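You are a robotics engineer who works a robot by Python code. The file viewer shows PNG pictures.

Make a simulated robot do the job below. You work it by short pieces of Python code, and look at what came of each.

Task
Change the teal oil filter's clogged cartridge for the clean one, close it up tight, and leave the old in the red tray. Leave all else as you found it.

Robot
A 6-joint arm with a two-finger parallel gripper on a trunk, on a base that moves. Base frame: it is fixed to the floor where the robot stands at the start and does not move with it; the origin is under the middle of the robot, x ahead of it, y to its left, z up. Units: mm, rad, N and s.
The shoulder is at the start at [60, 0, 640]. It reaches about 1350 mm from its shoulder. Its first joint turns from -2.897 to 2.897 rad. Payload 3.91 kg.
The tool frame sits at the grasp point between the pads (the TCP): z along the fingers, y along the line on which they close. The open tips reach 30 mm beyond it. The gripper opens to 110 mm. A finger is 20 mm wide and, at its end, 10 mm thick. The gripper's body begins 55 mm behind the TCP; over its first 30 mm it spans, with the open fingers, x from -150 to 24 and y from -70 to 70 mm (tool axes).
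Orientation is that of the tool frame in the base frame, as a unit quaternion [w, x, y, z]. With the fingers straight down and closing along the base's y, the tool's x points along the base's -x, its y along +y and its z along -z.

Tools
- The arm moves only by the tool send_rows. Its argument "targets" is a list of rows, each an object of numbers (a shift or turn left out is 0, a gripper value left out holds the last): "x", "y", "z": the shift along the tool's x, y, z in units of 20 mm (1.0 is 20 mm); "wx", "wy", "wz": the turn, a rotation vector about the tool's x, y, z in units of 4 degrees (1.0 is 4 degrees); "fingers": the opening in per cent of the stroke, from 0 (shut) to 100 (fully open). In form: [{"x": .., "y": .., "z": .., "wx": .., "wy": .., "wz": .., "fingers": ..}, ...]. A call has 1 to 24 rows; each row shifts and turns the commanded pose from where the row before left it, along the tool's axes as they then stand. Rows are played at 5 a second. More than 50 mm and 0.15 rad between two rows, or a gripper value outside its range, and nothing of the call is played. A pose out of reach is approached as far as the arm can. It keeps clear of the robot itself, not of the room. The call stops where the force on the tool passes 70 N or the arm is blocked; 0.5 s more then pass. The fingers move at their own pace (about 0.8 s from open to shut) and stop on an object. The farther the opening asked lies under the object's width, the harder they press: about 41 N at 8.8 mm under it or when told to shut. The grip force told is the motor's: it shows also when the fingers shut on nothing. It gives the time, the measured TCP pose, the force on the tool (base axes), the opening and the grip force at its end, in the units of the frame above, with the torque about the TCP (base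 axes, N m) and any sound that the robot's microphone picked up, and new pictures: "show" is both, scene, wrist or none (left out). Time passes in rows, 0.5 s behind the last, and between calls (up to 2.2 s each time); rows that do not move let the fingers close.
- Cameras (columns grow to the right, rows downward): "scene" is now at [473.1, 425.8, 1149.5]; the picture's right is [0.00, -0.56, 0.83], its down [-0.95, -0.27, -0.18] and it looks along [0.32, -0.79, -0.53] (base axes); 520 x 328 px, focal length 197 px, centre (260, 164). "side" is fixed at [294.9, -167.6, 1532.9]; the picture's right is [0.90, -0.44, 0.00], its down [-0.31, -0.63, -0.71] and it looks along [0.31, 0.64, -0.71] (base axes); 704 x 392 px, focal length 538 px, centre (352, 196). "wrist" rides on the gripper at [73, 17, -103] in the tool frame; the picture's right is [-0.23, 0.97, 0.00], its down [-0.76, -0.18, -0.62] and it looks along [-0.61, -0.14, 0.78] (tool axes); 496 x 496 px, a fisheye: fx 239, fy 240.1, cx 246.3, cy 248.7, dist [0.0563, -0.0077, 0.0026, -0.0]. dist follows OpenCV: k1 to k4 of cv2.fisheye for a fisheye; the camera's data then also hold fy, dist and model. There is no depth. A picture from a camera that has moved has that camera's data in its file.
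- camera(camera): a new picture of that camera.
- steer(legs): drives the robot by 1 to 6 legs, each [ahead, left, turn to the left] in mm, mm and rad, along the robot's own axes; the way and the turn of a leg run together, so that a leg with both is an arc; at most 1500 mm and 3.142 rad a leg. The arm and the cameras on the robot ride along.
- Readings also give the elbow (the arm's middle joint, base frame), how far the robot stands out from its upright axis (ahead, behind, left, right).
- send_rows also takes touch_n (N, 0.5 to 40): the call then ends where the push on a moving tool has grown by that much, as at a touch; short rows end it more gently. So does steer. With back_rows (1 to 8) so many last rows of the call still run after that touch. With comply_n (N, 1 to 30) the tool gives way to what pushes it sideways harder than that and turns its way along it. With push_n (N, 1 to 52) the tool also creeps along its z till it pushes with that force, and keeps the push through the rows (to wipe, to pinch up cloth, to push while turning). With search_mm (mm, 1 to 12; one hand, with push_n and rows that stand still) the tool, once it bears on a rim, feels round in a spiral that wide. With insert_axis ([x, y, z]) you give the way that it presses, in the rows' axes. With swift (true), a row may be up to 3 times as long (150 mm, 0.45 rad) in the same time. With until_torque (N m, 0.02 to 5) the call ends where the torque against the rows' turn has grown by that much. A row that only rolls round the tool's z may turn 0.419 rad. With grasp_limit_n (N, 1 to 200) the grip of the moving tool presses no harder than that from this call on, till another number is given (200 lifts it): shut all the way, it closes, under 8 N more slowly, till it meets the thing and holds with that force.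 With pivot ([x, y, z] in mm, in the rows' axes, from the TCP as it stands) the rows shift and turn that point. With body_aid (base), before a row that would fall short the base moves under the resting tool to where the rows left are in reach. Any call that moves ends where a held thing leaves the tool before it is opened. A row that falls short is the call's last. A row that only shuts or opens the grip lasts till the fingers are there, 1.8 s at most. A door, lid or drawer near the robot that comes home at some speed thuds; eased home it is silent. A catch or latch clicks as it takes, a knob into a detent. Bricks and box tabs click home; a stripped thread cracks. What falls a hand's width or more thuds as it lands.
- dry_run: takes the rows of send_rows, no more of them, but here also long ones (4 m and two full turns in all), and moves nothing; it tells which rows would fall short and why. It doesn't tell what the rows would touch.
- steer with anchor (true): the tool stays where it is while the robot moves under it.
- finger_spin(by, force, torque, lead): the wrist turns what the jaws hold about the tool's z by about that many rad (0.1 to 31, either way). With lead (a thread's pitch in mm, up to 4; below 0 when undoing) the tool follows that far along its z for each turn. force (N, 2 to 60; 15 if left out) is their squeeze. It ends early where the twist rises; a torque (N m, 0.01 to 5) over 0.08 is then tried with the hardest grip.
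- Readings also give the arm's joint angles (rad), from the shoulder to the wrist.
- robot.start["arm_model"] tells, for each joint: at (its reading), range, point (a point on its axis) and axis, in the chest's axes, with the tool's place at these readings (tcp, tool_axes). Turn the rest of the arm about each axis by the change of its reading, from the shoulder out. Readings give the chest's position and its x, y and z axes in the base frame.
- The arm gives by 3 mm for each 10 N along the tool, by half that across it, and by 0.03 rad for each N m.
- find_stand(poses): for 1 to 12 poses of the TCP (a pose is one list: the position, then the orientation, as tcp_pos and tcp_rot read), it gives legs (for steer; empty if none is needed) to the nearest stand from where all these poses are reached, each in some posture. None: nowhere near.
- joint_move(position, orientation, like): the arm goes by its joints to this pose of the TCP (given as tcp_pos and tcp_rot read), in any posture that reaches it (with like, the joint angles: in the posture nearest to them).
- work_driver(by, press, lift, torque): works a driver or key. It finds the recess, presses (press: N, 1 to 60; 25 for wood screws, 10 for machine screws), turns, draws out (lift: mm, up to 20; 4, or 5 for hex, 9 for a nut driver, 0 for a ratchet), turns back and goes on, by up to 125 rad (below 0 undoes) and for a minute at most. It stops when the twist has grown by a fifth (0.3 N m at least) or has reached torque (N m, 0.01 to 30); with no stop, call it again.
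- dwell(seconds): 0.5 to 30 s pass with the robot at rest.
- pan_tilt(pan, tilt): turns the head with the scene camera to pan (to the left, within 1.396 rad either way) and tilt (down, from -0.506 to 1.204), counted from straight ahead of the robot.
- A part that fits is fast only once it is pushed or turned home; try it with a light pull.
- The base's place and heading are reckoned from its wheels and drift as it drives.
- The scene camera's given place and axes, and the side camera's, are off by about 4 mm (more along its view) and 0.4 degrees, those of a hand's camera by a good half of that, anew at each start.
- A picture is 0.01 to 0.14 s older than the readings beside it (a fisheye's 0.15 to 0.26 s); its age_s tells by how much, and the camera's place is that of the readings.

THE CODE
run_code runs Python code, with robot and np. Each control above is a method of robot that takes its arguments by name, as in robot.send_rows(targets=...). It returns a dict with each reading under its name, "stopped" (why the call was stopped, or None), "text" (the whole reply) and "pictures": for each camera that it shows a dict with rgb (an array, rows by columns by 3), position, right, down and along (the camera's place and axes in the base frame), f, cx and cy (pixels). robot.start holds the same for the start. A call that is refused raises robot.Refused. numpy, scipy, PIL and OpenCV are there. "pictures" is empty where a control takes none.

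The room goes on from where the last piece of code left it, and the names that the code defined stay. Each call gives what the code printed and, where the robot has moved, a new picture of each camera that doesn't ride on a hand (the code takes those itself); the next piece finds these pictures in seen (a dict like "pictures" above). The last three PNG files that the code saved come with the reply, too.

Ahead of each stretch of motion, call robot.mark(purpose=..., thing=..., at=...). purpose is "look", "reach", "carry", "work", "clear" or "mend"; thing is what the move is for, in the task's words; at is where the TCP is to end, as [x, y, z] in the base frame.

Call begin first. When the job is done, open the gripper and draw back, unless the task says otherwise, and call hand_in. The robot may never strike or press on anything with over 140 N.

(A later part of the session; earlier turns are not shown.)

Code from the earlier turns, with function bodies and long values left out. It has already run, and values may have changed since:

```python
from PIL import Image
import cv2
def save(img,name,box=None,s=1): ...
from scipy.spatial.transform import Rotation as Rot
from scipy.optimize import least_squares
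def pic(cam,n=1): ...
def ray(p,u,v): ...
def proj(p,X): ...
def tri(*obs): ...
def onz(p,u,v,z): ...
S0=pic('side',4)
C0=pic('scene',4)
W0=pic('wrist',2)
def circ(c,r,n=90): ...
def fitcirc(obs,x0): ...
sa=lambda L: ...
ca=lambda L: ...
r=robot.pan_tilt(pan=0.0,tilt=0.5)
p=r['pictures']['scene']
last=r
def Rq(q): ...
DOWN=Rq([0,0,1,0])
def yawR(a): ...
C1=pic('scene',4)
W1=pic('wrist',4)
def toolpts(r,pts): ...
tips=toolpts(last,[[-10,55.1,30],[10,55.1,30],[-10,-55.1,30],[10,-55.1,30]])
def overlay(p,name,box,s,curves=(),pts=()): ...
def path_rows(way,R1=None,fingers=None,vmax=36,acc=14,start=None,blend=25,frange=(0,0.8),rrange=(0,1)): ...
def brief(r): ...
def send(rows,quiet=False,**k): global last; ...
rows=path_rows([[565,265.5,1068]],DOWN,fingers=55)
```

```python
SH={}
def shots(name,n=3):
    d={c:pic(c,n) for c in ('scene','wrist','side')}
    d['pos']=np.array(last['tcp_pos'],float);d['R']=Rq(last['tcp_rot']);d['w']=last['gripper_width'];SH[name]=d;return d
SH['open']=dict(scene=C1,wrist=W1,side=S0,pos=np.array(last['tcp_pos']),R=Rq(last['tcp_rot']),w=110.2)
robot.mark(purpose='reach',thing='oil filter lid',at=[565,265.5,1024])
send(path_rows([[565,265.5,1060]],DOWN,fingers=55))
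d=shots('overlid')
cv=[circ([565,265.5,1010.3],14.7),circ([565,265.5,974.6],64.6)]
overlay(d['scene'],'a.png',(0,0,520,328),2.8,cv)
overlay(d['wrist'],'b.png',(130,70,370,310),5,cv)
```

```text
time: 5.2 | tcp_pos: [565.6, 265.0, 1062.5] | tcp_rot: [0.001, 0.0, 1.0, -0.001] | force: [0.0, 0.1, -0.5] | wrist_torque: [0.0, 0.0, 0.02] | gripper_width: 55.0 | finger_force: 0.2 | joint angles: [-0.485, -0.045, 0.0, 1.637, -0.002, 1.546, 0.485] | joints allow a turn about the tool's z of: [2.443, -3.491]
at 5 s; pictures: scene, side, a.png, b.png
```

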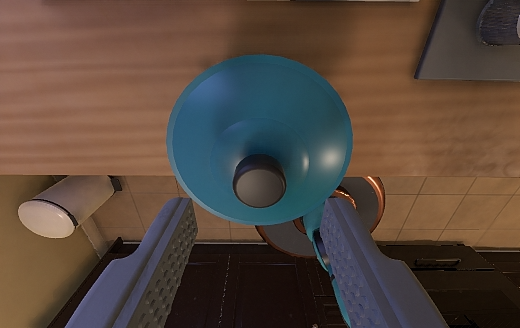

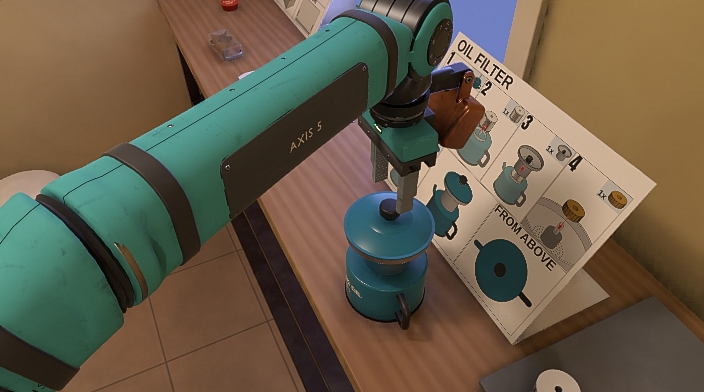

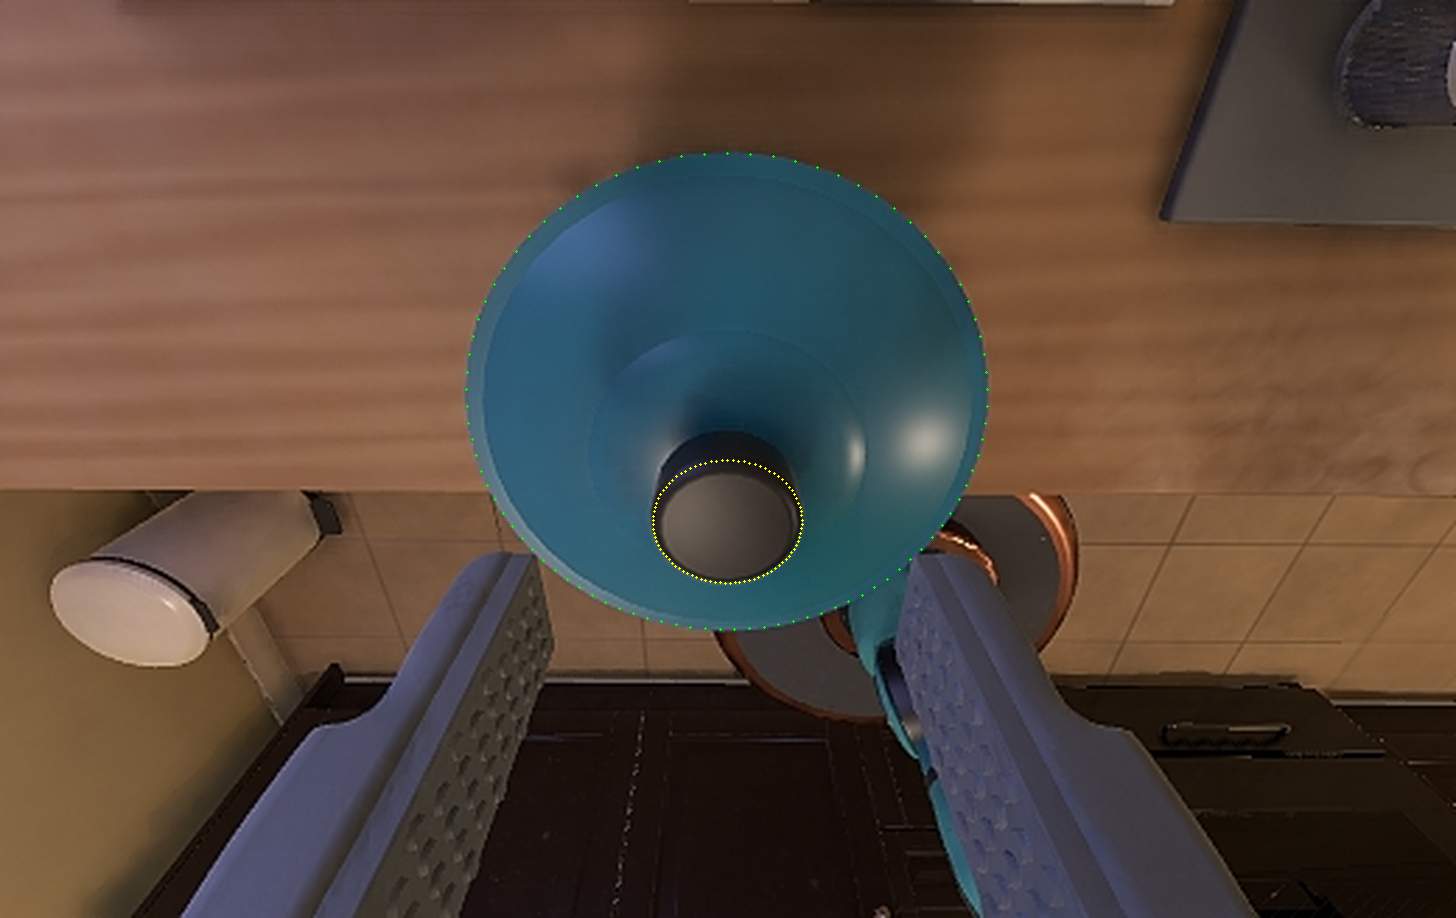

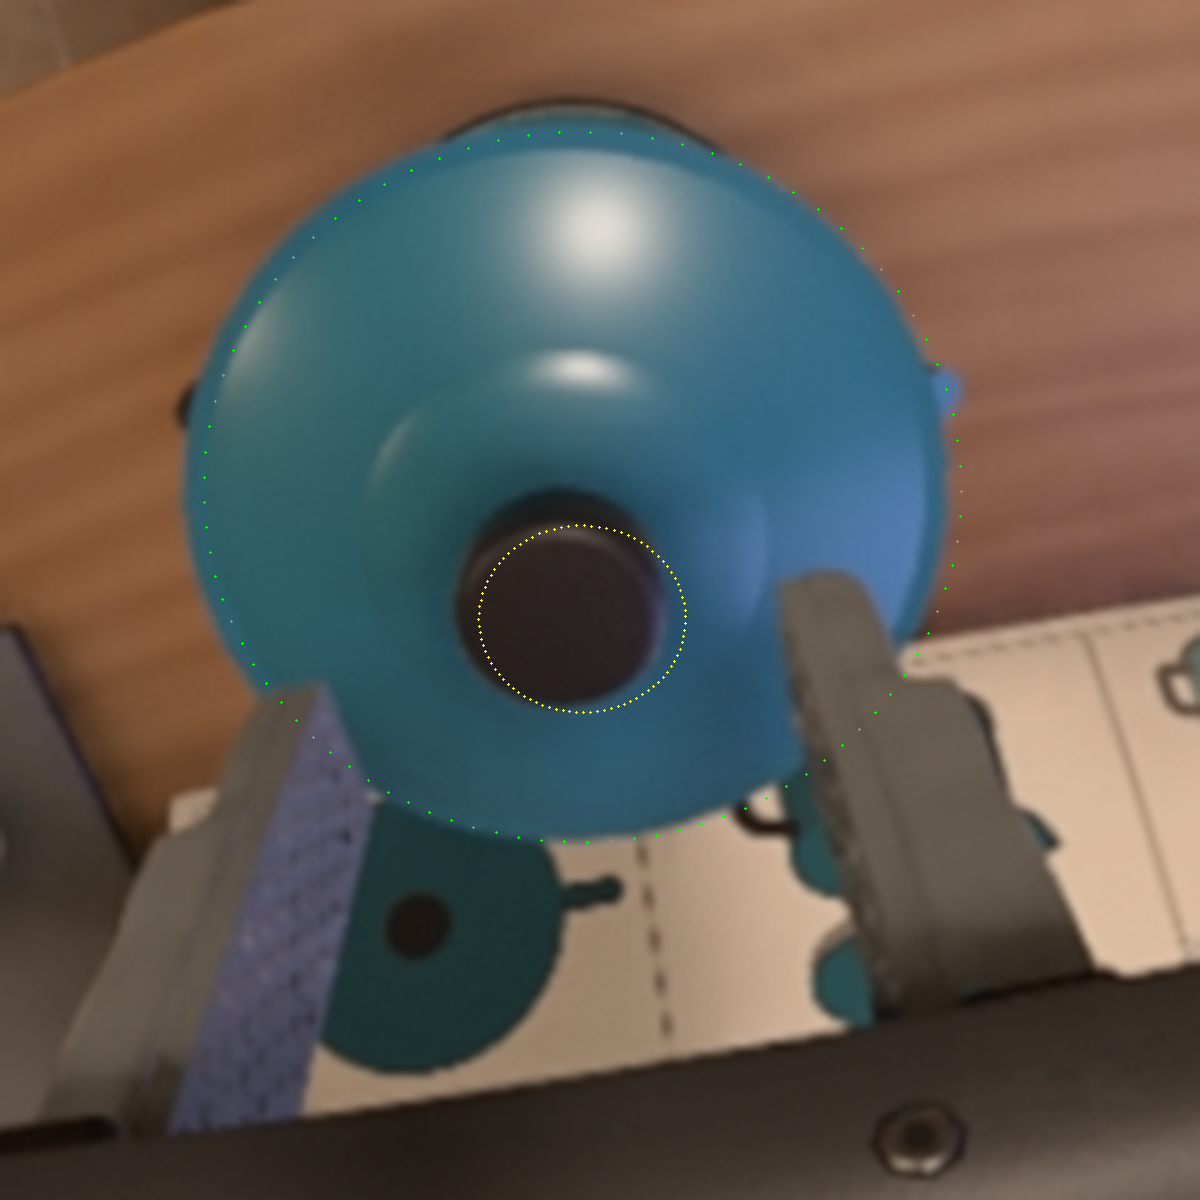

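```python
d=SH['overlid']
print(d['scene']['position'],d['wrist']['position'])
save(d['scene']['rgb'],'a.png',(160,140,360,260),7)
save(d['wrist']['rgb'],'b.png',(170,160,330,260),9)
save(d['side']['rgb'],'c.png',(340,140,450,270),9)
```

```text
[ 628.6  265.7 1099.7] [ 492.5  282.6 1165.1]
at 5 s; pictures: a.png, b.png, c.png
```

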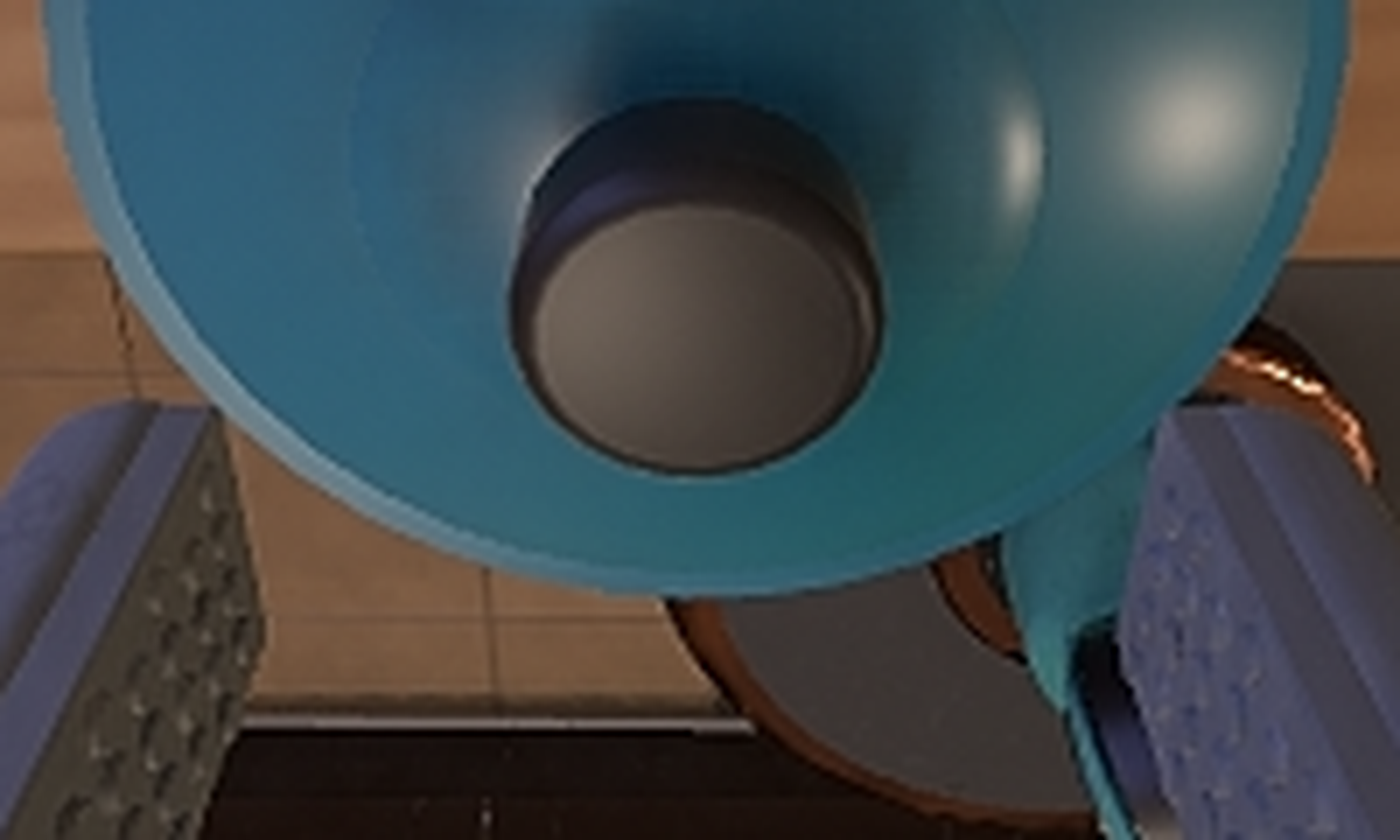

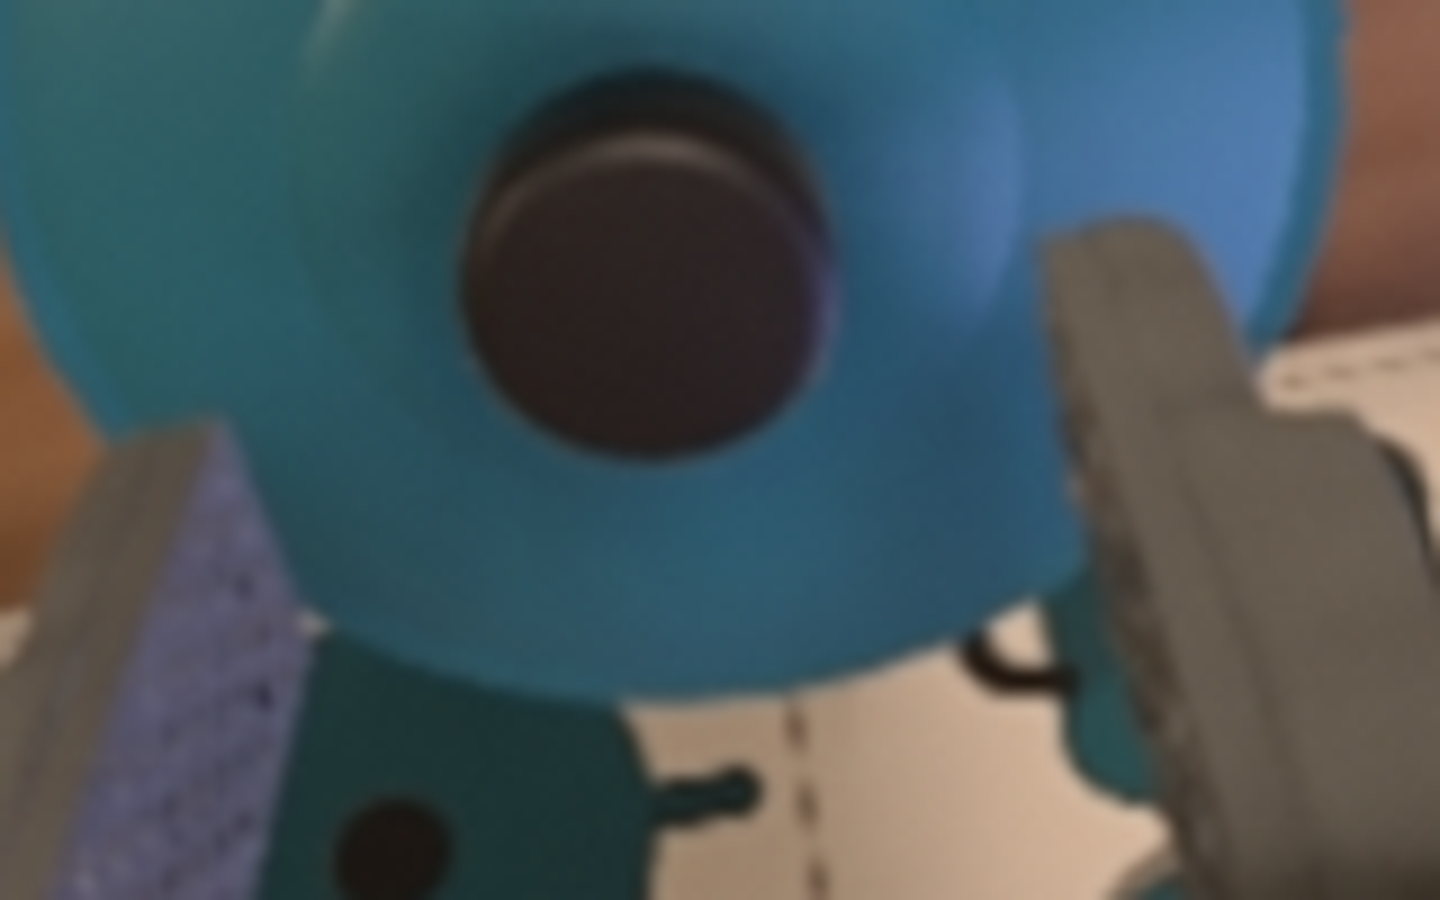

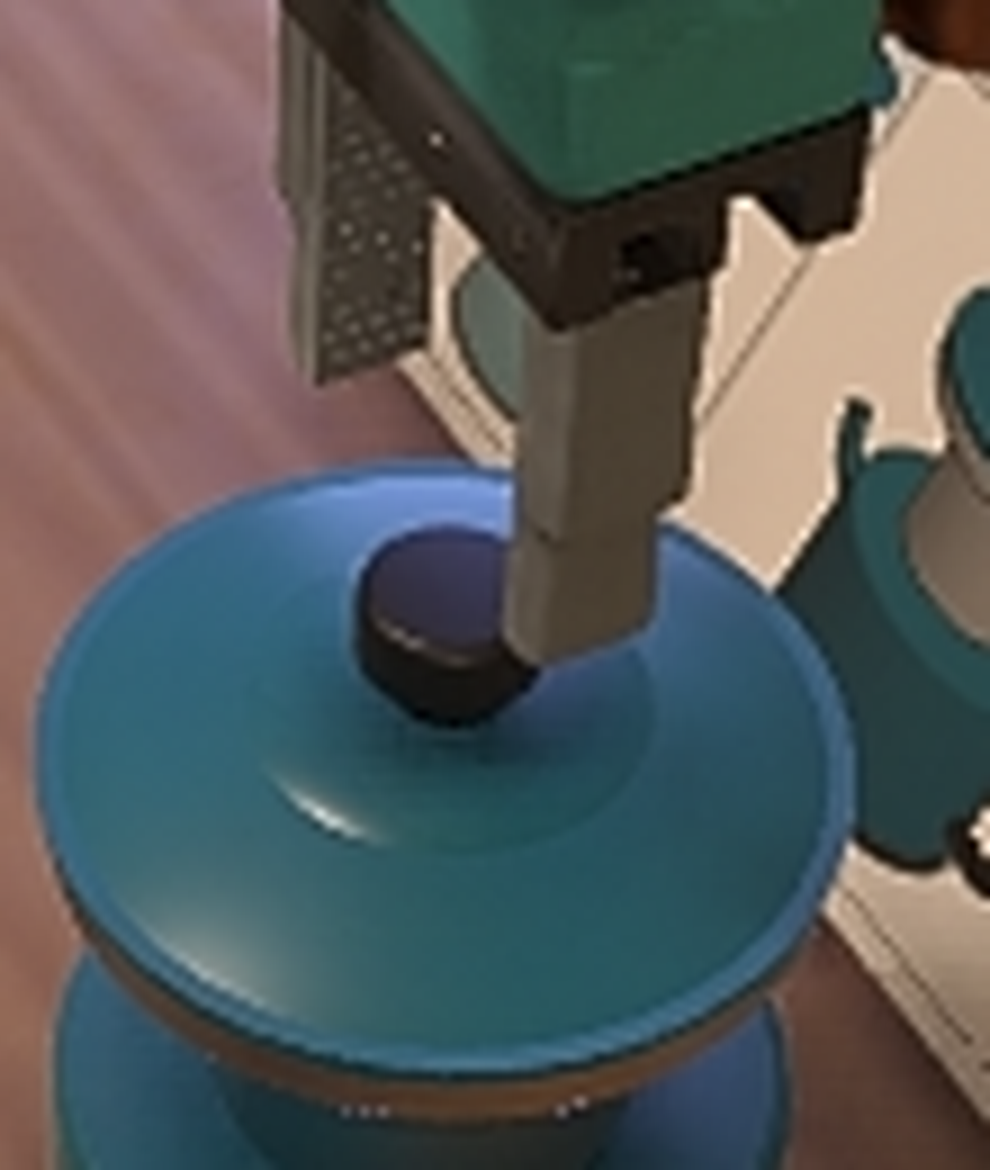

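```python
def cr(x0,y0,s): return lambda u,v:(x0+u/s,y0+v/s)
def corr(p,x):
    B=np.c_[p['right'],p['down'],p['along']];q=dict(p);q['position']=p['position']+B@x[:3]
    B2=B@Rot.from_rotvec(np.array(x[3:])/1000).as_matrix();q['right'],q['down'],q['along']=B2.T;return q
A=cr(100,180,4.5);B_=cr(120,160,5.5);A2=cr(160,140,7);B2=cr(170,160,9);S2=cr(340,140,9)
tipobs=[('open','scene',-1,1,A(114,78)),('open','scene',1,1,A(180,224)),('open','scene',-1,-1,A(1315,82)),('open','scene',1,-1,A(1249,228)),
('open','wrist',1,1,B_(1152,102)),('open','wrist',-1,1,B_(1161,256)),('open','wrist',1,-1,B_(207,305)),('open','wrist',-1,-1,B_(268,435)),
('overlid','scene',-1,1,A2(219,403)),('overlid','scene',1,1,A2(268,634)),('overlid','scene',-1,-1,A2(1163,405)),('overlid','scene',1,-1,A2(1113,636)),
('overlid','wrist',1,1,B2(1036,236)),('overlid','wrist',1,-1,B2(223,415)),('overlid','wrist',-1,-1,B2(318,645)),
('overlid','side',1,1,S2(316,386)),('overlid','side',-1,1,S2(425,346))]
SH['start']=dict(scene=C0,side=S0,wrist=W0)
ptobs={'knob':[('start','side',(390.3,205.4)),('start','scene',(237.8,147.7)),('overlid','scene',A2(696,333)),('overlid','wrist',B2(647,307))],
'cart':[('start','side',(558.2,388.6)),('start','scene',(264.5,157.1))],
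'cardtr':[('start','side',(1443/2.2,404/2.2)),('start','scene',(972/3,148/3))],
'above':[('start','side',(370+519/4,270)),('start','scene',(220,90+110/6)),('overlid','wrist',B2(393,853))],
'mat':[('start','side',(1055/2.2,836/2.2)),('overlid','scene',(1168/2.8,220/2.8))]}
sc=cr(0,0,2.8);wc=cr(130,70,5)
circobs={'lid':[('start','side',sa([(168,310),(490,77),(806,325),(490,553),(250,150),(730,165),(720,490)])),('start','scene',ca([(660,78),(467,320),(760,695),(944,480),(550,585),(850,183),(520,145)])),
('overlid','scene',[sc(727,153),sc(467,392),sc(988,392),A2(697,597),A2(200,395),A2(1280,260),A2(107,255)]),
('overlid','wrist',[wc(184,480),wc(946,500),wc(570,117),B2(660,704),B2(105,440),B2(1280,340)])]}
P0={'knob':[565,265,1010],'cart':[667,-2,877],'cardtr':[830,94,1086],'above':[714,181,883],'mat':[609,69,823]}
CI0={'lid':[565,265,975,64.6]}
cams=['scene','wrist','side']
def bundle():
    pk=list(ptobs);ck=list(circobs)
    def unpack(x):
        cx={c:x[6*i:6*i+6] for i,c in enumerate(cams)};g=x[18:21];o=21
        pts={k:x[o+3*i:o+3*i+3] for i,k in enumerate(pk)};o+=3*len(pk)
        cs={k:x[o+4*i:o+4*i+4] for i,k in enumerate(ck)};return cx,g,pts,cs
    def f(x):
        cx,g,pts,cs=unpack(x);e=[]
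        for c in cams:
            s=0.6 if c=='wrist' else 1
            e+=list(cx[c]/(s*np.array([3,3,5,5,5,5])))
        e+=list(g/np.array([0.5,0.4,0.4]))
        for sh,c,sx,sy,uv in tipobs:
            d=SH[sh];X=d['pos']+d['R'].apply([sx*(10+g[0]),sy*(d['w']/2+g[1]),30+g[2]])
            e+=list((proj(corr(d[c],cx[c]),X)[0]-uv)/0.7)
        for k in pk:
            for sh,c,uv in ptobs[k]: e+=list((proj(corr(SH[sh][c],cx[c]),pts[k])[0]-uv)/0.7)
        for k in ck:
            for sh,c,uvs in circobs[k]:
                p=corr(SH[sh][c],cx[c]);x_=cs[k]
                for uv in uvs:
                    o,dd=ray(p,*uv);X=o+dd*(x_[2]-o[2])/dd[2];v=X[:2]-x_[:2];n=np.linalg.norm(v)
                    Y=np.r_[x_[:2]+v/n*x_[3],x_[2]];e.append(np.sign(n-x_[3])*np.linalg.norm(proj(p,Y)[0]-uv)/0.7)
        return e
    x0=np.r_[np.zeros(21),np.concatenate([P0[k] for k in pk]),np.concatenate([CI0[k] for k in ck])]
    r=least_squares(f,x0,loss='soft_l1');cx,g,pts,cs=unpack(r.x)
    print({k:v.round(1) for k,v in cx.items()},g.round(2));print({k:v.round(1) for k,v in pts.items()},{k:v.round(1) for k,v in cs.items()});print(np.round(r.fun,1))
    return cx
CX=bundle()
def cam(sh,c): return corr(SH[sh][c],CX[c])
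for sh in ('open','overlid'):
    d=SH[sh]
    for c in ('scene','wrist'): print(sh,c,d['R'].inv().apply(d[c]['position']-d['pos']).round(1),d['R'].inv().apply(d[c]['along']).round(4))
```

```text
{'scene': array([ 1.4,  0.9,  1.9,  1.3, -6.6, -2.6]), 'wrist': array([ 2.7, -0.3,  2.7,  0.7,  0.9,  0.1]), 'side': array([ 0.3,  0.4,  0.6,  1.1, -0.2,  7.1])} [-0.25  0.63 -0.02]
{'knob': array([ 564.5,  265.1, 1010.3]), 'cart': array([666.3,  -1.3, 874.1]), 'cardtr': array([ 830.8,   93.5, 1083.2]), 'above': array([713.2, 181.4, 880.9]), 'mat': array([603.4,  68.1, 828.7])} {'lid': array([564.1, 265.5, 974.9,  64.1])}
[ 0.5  0.3  0.4  0.3 -1.3 -0.5  1.5 -0.2  0.9  0.2  0.3  0.   0.1  0.1
  0.1  0.2 -0.   1.4 -0.5  1.6 -0.1 -0.1  0.4 -1.7  1.1 -4.6  0.3 -2.2
  1.2  3.8 -0.6  3.1 -0.5  1.3 -0.8  2.  -1.   1.3 -1.   1.2 -0.5  0.8
 -0.6  1.3 -0.  -2.2  2.4 -1.3  1.4 -2.2  0.7  0.8 -0.   1.5 -0.   0.4
  0.2  0.2 -0.6 -0.2  0.1 -0.2 -0.4 -0.1  0.1  0.1 -0.3 -0.   0.1  0.1
 -0.1  0.5 -1.  -0.9  1.  -0.4 -0.1 -0.4  0.1  0.2 -0.3 -1.1  0.3 -0.1
 -0.3 -0.7  0.8  0.6  0.1 -0.3 -0.5  0.1  1.2  0.4  0.2 -0.3 -1.3  0.1
 -0.   1.1 -0.9 -0.3 -0.1 -0.1  1.5  0.5  0.2  0.5]
open scene [-63.8  -0.5 -37.6] [ 0.4785 -0.001   0.8781]
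open wrist [  72.8   15.  -103.1] [-0.6078 -0.1415  0.7814]
overlid scene [-63.1   0.6 -37.1] [ 4.798e-01 -6.000e-04  8.774e-01]
overlid wrist [  72.9   17.4 -102.8] [-0.6054 -0.1414  0.7833]
at 5 s; pictures: none, as the robot has not moved
```

```python
d=SH['overlid'];MOUNT={}
for c in ('scene','wrist'):
    MOUNT[c]={k:d['R'].inv().apply(d[c][k]-(d['pos'] if k=='position' else 0)) for k in ('position','right','down','along')}
def fixmount(d):
    for c in ('scene','wrist'):
        d[c]=dict(d[c]);d[c].setdefault('rawpos',d[c]['position'])
        for k,v in MOUNT[c].items(): d[c][k]=d['R'].apply(v)+(d['pos'] if k=='position' else 0)
for s_ in ('open','overlid'):fixmount(SH[s_])
_shots=shots
def shots(name,n=3):
    d=_shots(name,n);fixmount(d)
    print('cam-vs-tcp',[(d[c]['rawpos']-d[c]['position']).round(1) for c in ('scene','wrist')]);return d
CX=bundle()
```

```text
{'scene': array([ 1.2,  0.4,  1.2, -0.4, -1.2, -2.8]), 'wrist': array([ 1.9,  0.4,  2. ,  0.2, -0.3,  2.1]), 'side': array([ 0.3,  0.3, -1.5,  0.8,  0.1,  4.6])} [-0.2   0.87 -0.05]
{'knob': array([ 564.9,  264.5, 1010.7]), 'cart': array([666.3,  -2.9, 876.5]), 'cardtr': array([ 830.8,   92.6, 1085.2]), 'above': array([713.3, 180.2, 882.1]), 'mat': array([604.1,  66.7, 829.7])} {'lid': array([564.5, 264.7, 975.2,  64.2])}
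[ 0.4  0.1  0.2 -0.1 -0.2 -0.6  1.1  0.2  0.7  0.1 -0.1  0.7  0.1  0.1
 -0.3  0.2  0.   0.9 -0.4  2.2 -0.1  1.1 -0.3 -0.6  0.8 -1.3 -0.4  0.4
  0.7  0.5  0.1  0.1  0.3 -1.1  0.3 -0.3 -0.1  0.2 -0.4  0.  -0.1 -0.4
 -0.1  0.1  0.1 -0.   0.6  0.5 -0.1 -0.4 -0.7  0.2 -0.2  1.1 -0.1  0.6
  0.2 -0.1 -0.7  0.4  0.3  0.5 -0.5 -0.2  0.1  0.2 -0.5 -0.   0.1  0.
 -0.1  0.4 -0.8 -1.   0.9 -0.4  0.1 -0.3  0.   0.1 -0.2 -0.9  0.3 -0.3
 -0.5 -0.7  0.8  0.3  0.1 -0.2 -0.3  0.6  1.4  0.7  0.2 -0.2 -1.2 -0.3
 -0.1  0.9 -1.2 -0.4  0.2 -0.2  1.6  0.7  0.5  0.5]
at 5 s; pictures: none, as the robot has not moved
```

```python
F=np.array([564.8,264.6])
rows=path_rows([[*F,1023.5]],DOWN,vmax=16,acc=10)+[{'fingers':0},{},{}]
send(rows)
d=shots('lidgrip')
save(d['wrist']['rgb'],'b.png',(100,70,400,330),4)
```

```text
time: 7.2 | tcp_pos: [563.7, 264.6, 1022.6] | tcp_rot: [0.0, 0.0, 1.0, 0.001] | force: [-0.4, -0.6, 0.1] | mean force: [0.3, -0.06, -0.05] | wrist_torque: [-0.02, -0.02, 0.01] | gripper_width: 28.5 | finger_force: 41.3 | joint angles: [-0.482, -0.049, 0.0, 1.712, 0.003, 1.475, 0.482] | joints allow a turn about the tool's z of: [2.443, -3.491]
cam-vs-tcp [array([ 1.1, -1.1,  0.9]), array([ 0.8, -1.4, -0.6])]
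at 7 s; pictures: scene, side, b.png
```

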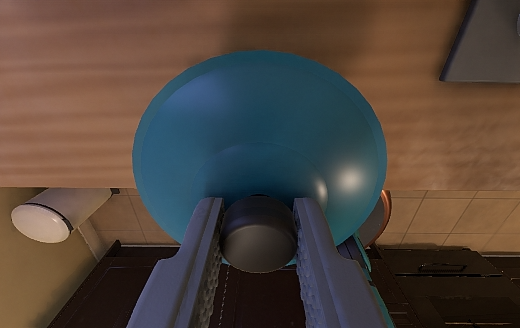

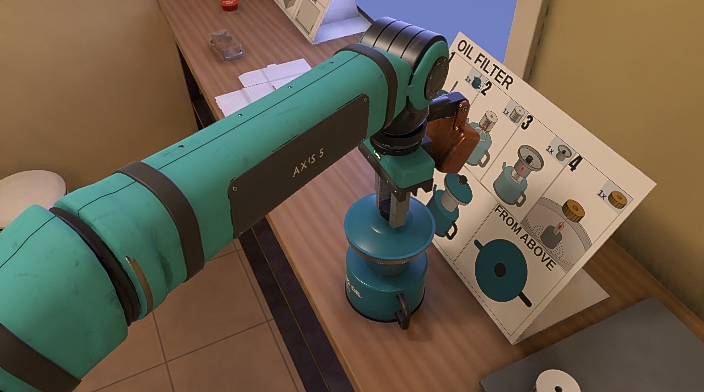

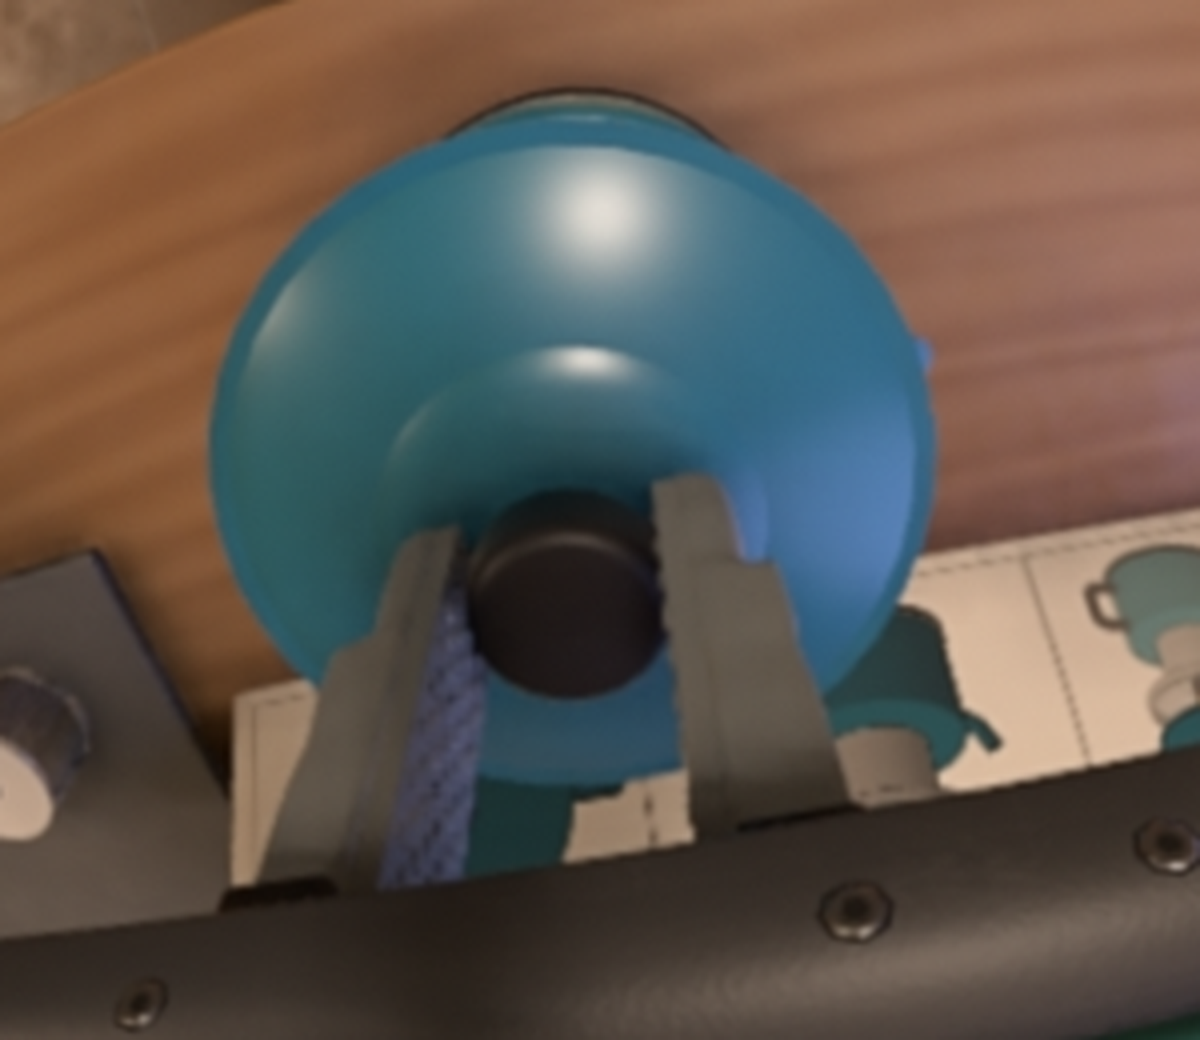

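```python
# track the commanded pose, and blend in the noisy readings
EST=dict(p=np.array([564.3,264.4,1022.9]),R=DOWN,n=3)
def q_of(R): x,y,z,w=R.as_quat();return [w,x,y,z]
def est(): return dict(tcp_pos=EST['p'].copy(),tcp_rot=q_of(EST['R']),gripper_width=last['gripper_width'])
def reset_est(): EST.update(p=np.array(last['tcp_pos'],float),R=Rq(last['tcp_rot']),n=1)
def send(rows,quiet=False,**k):
    global last
    for i in range(0,len(rows),24):
        ch=rows[i:i+24];last=robot.send_rows(targets=ch,**k)
        for r in ch:
            EST['p']=EST['p']+EST['R'].apply([20*r.get(a,0) for a in 'xyz'])
            EST['R']=EST['R']*Rot.from_rotvec([np.radians(4)*r.get(a,0) for a in ('wx','wy','wz')])
        e=np.array(last['tcp_pos'])-EST['p'];er=(Rq(last['tcp_rot'])*EST['R'].inv()).as_rotvec()
        if not quiet or last['stopped']: brief(last);print('   reading-est',e.round(1),er.round(4))
        g=np.where(np.abs(e)>2.5,1.0,0.3);EST['p']=EST['p']+g*e
        gr=np.where(np.abs(er)>0.012,1.0,0.25);EST['R']=Rot.from_rotvec(gr*er)*EST['R']
        if last['stopped']:break
    return last
def go(way,R1=None,extra=(),kw={},**k):
    return send(path_rows(way,R1,start=est(),**k)+list(extra),**kw)
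def down(mm,step=2.5,**k):
    n=int(np.ceil(abs(mm)/step));return send([{'z':mm/n/20}]*n,**k)
LID=np.array([540.,470.])
robot.mark(purpose='carry',thing='oil filter lid',at=[*LID,878])
down(-14,step=4.7,touch_n=8)
if not last['stopped'] and last['force'][2]>-5:
    go([[*F,1062],[*LID,1062],[*LID,894]],DOWN,blend=[25,55],extra=[{},{}])
```

```text
time: 8.4 | tcp_pos: [563.8, 263.0, 1036.7] | tcp_rot: [0.0, 0.0, 1.0, 0.002] | force: [-0.8, 1.8, 0.1] | wrist_torque: [0.07, 0.03, 0.0] | gripper_width: 27.1 | finger_force: 40.5 | joint angles: [-0.48, -0.051, 0.0, 1.688, 0.003, 1.501, 0.48] | joints allow a turn about the tool's z of: [2.443, -3.491]
   reading-est [-0.5 -1.4 -0.2] [0.004 0.    0.   ]
time: 11.4 | tcp_pos: [540.3, 468.9, 895.1] | tcp_rot: [0.0, 0.0, 1.0, 0.001] | force: [0.0, 0.0, -1.2] | mean force: [0.02, -0.03, -1.19] | wrist_torque: [0.01, -0.01, 0.0] | gripper_width: 27.0 | finger_force: 40.7 | joint angles: [-0.773, 0.143, 0.0, 1.728, 0.003, 1.267, 0.771] | joints allow a turn about the tool's z of: [2.094, -3.665]
   reading-est [ 0.3 -1.1  1.1] [0.002 0.    0.   ]
at 11 s; pictures: scene, side
```

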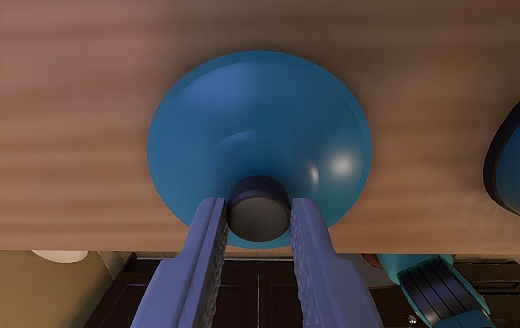

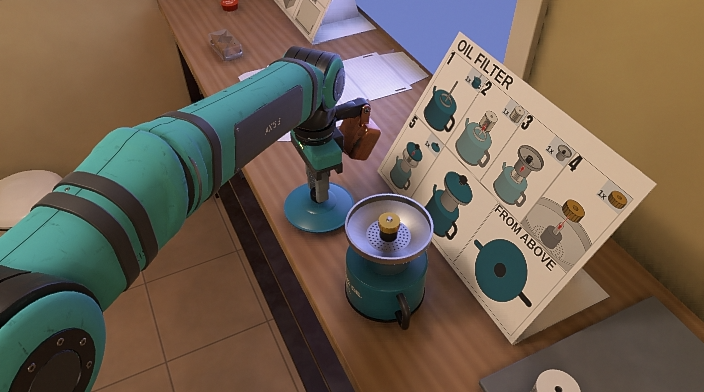

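```python
d=shots('liddown')
save(d['wrist']['rgb'],'b.png',(100,70,400,330),4)
save(d['scene']['rgb'],'a.png',(130,30,390,290),4.5)
save(d['side']['rgb'],'c.png',(270,150,450,280),8)
```

```text
cam-vs-tcp [array([-0.3, -0.9,  0.9]), array([-1.1, -0.5, -0.7])]
at 11 s; pictures: b.png, a.png, c.png
```

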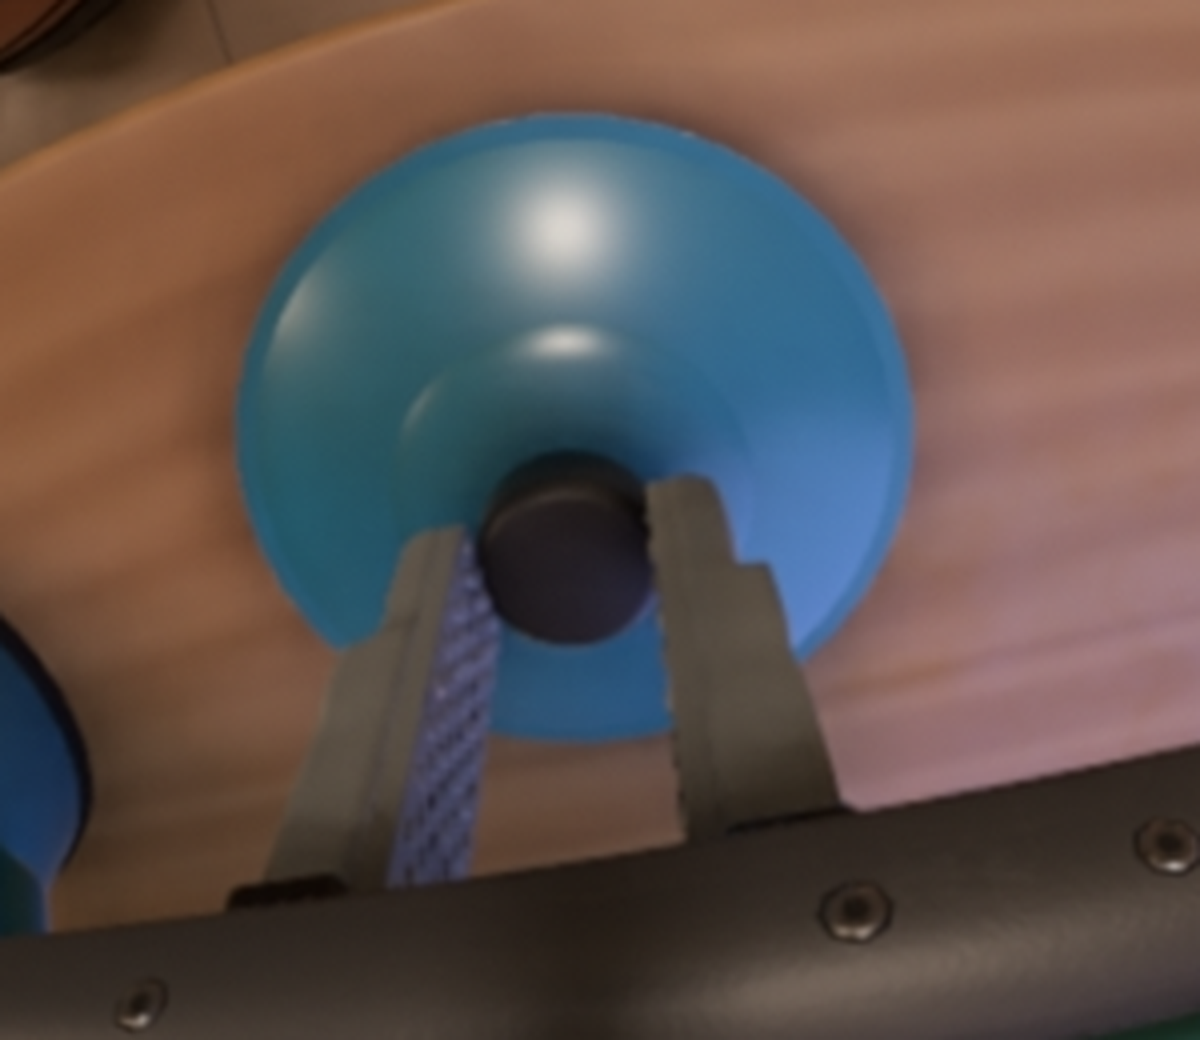

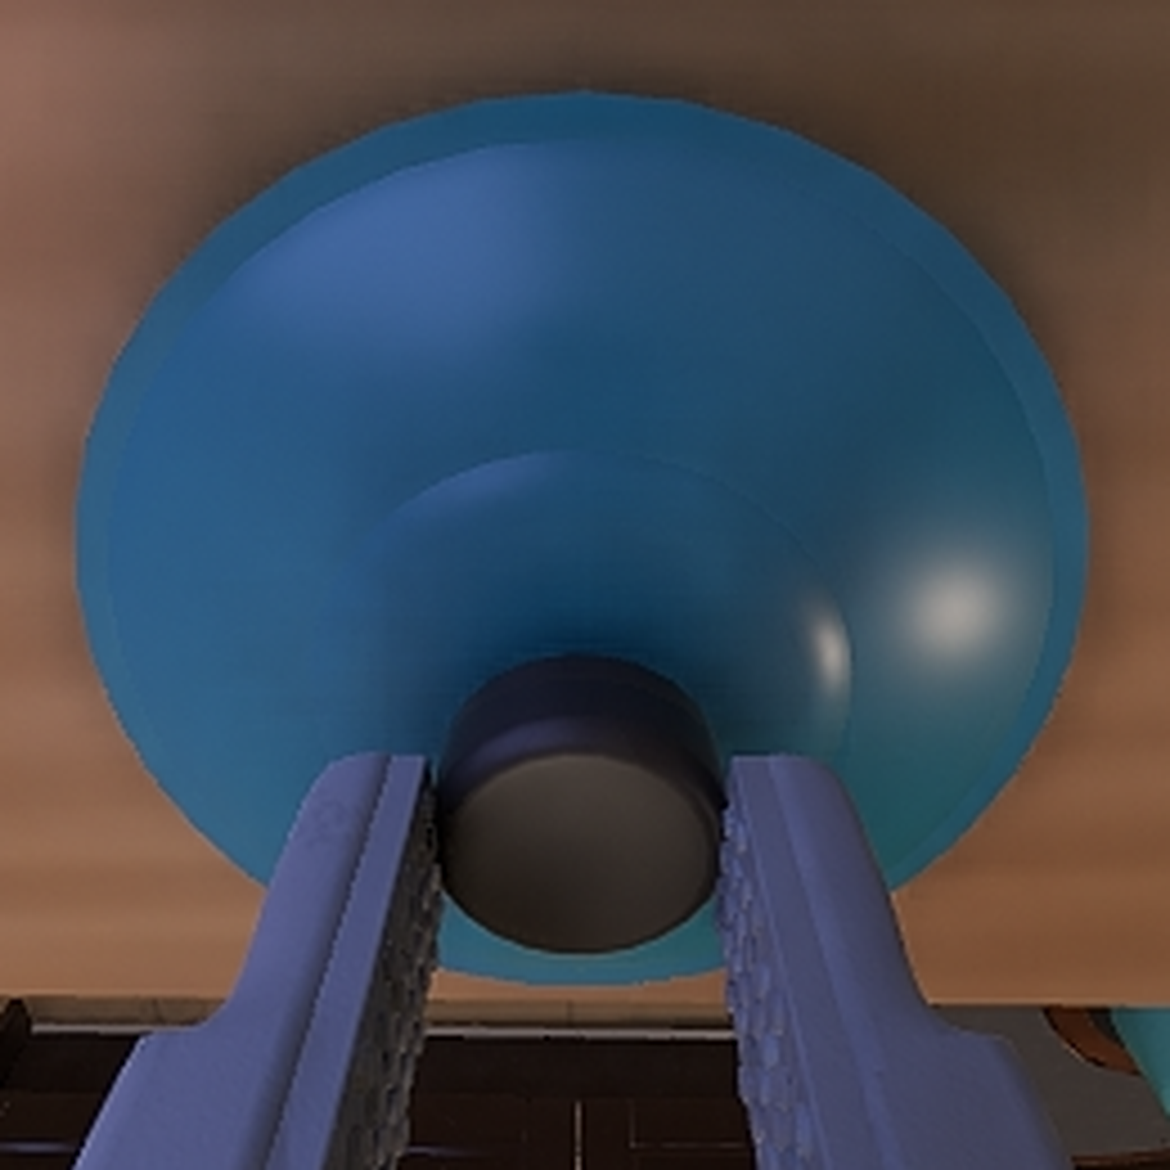

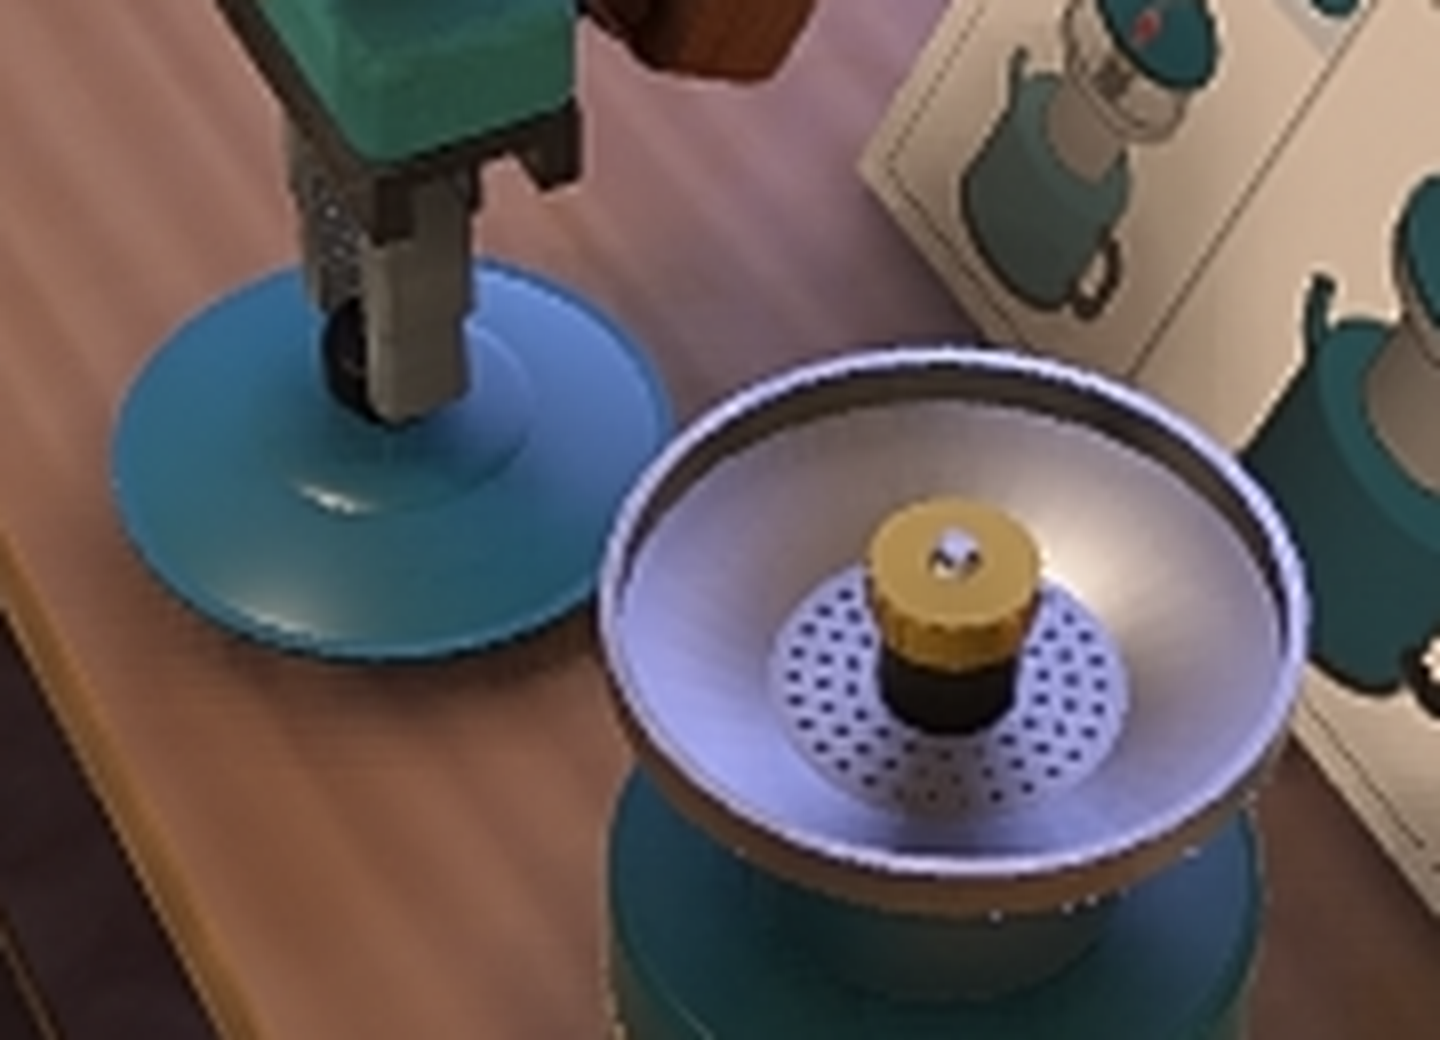

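```python
k1=tri((cam('liddown','scene'),130+580/4.5,30+855/4.5),(cam('liddown','wrist'),100+568/4,70+572/4));print(k1,k1[0]-SH['liddown']['pos'])
k0=tri((cam('lidgrip','scene'),259,247),(cam('lidgrip','wrist'),100+566/4,70+622/4));print(k0,k0[0]-SH['lidgrip']['pos'])
down(16,step=2,touch_n=2.5)
```

```text
(array([540.6, 468.7, 868.5]), [0.2, 0.2]) [  0.3  -0.2 -26.6]
(array([ 564.1,  264.2, 1009.8]), [0.2, 0.2]) [  0.4  -0.4 -12.8]
time: 12.7 | tcp_pos: [539.6, 469.9, 892.0] | tcp_rot: [0.0, 0.0, 1.0, 0.001] | force: [-0.4, 0.3, -0.6] | wrist_torque: [0.0, -0.06, 0.03] | gripper_width: 27.0 | finger_force: 41.2 | joint angles: [-0.775, 0.145, 0.0, 1.731, 0.003, 1.26, 0.773] | joints allow a turn about the tool's z of: [2.094, -3.665] | stopped in row 4: the force on the tool changed by as much as was asked; the commanded pose now lies on the row's line, as far along as the tool got
   reading-est [-0.5  0.2 13.7] [0.0015 0.     0.    ]
at 13 s; pictures: scene, side
```

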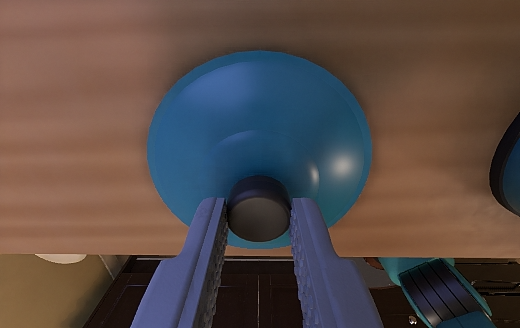

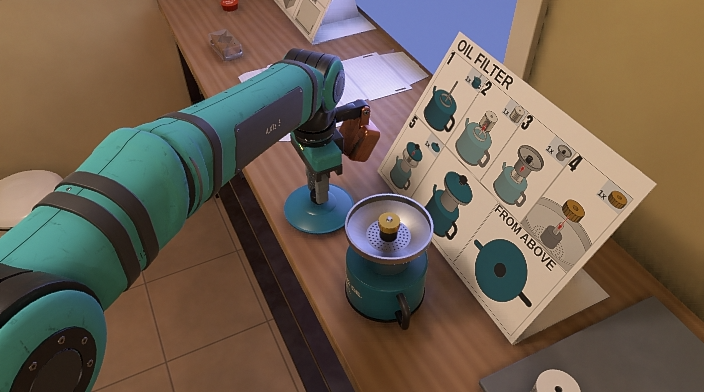

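```python
LIDP=np.array([540.3,469.4,865.2])
robot.mark(purpose='clear',thing='oil filter lid',at=[*LID,940])
send([{'fingers':48/1.1}],quiet=True)
robot.mark(purpose='reach',thing='brass nut',at=[*F,1001])
go([[*LID,1042],[*F,1028]],DOWN,blend=[60])
d=shots('overnut')
save(d['wrist']['rgb'],'b.png',(140,80,350,260),6)
save(d['scene']['rgb'],'a.png',(130,30,390,270),5)
```

```text
time: 16.2 | tcp_pos: [565.5, 266.6, 1027.3] | tcp_rot: [0.0, 0.0, 1.0, 0.002] | force: [0.1, 0.4, -0.1] | wrist_torque: [0.04, -0.02, 0.0] | gripper_width: 47.7 | finger_force: 0.2 | joint angles: [-0.483, -0.047, 0.0, 1.703, 0.005, 1.484, 0.483] | joints allow a turn about the tool's z of: [2.443, -3.491]
   reading-est [ 0.7  2.  -0.7] [0.004 0.    0.   ]
cam-vs-tcp [array([-0.7, -1.5,  0.4]), array([-1.2, -2.4,  0.7])]
at 16 s; pictures: scene, side, b.png, a.png
```

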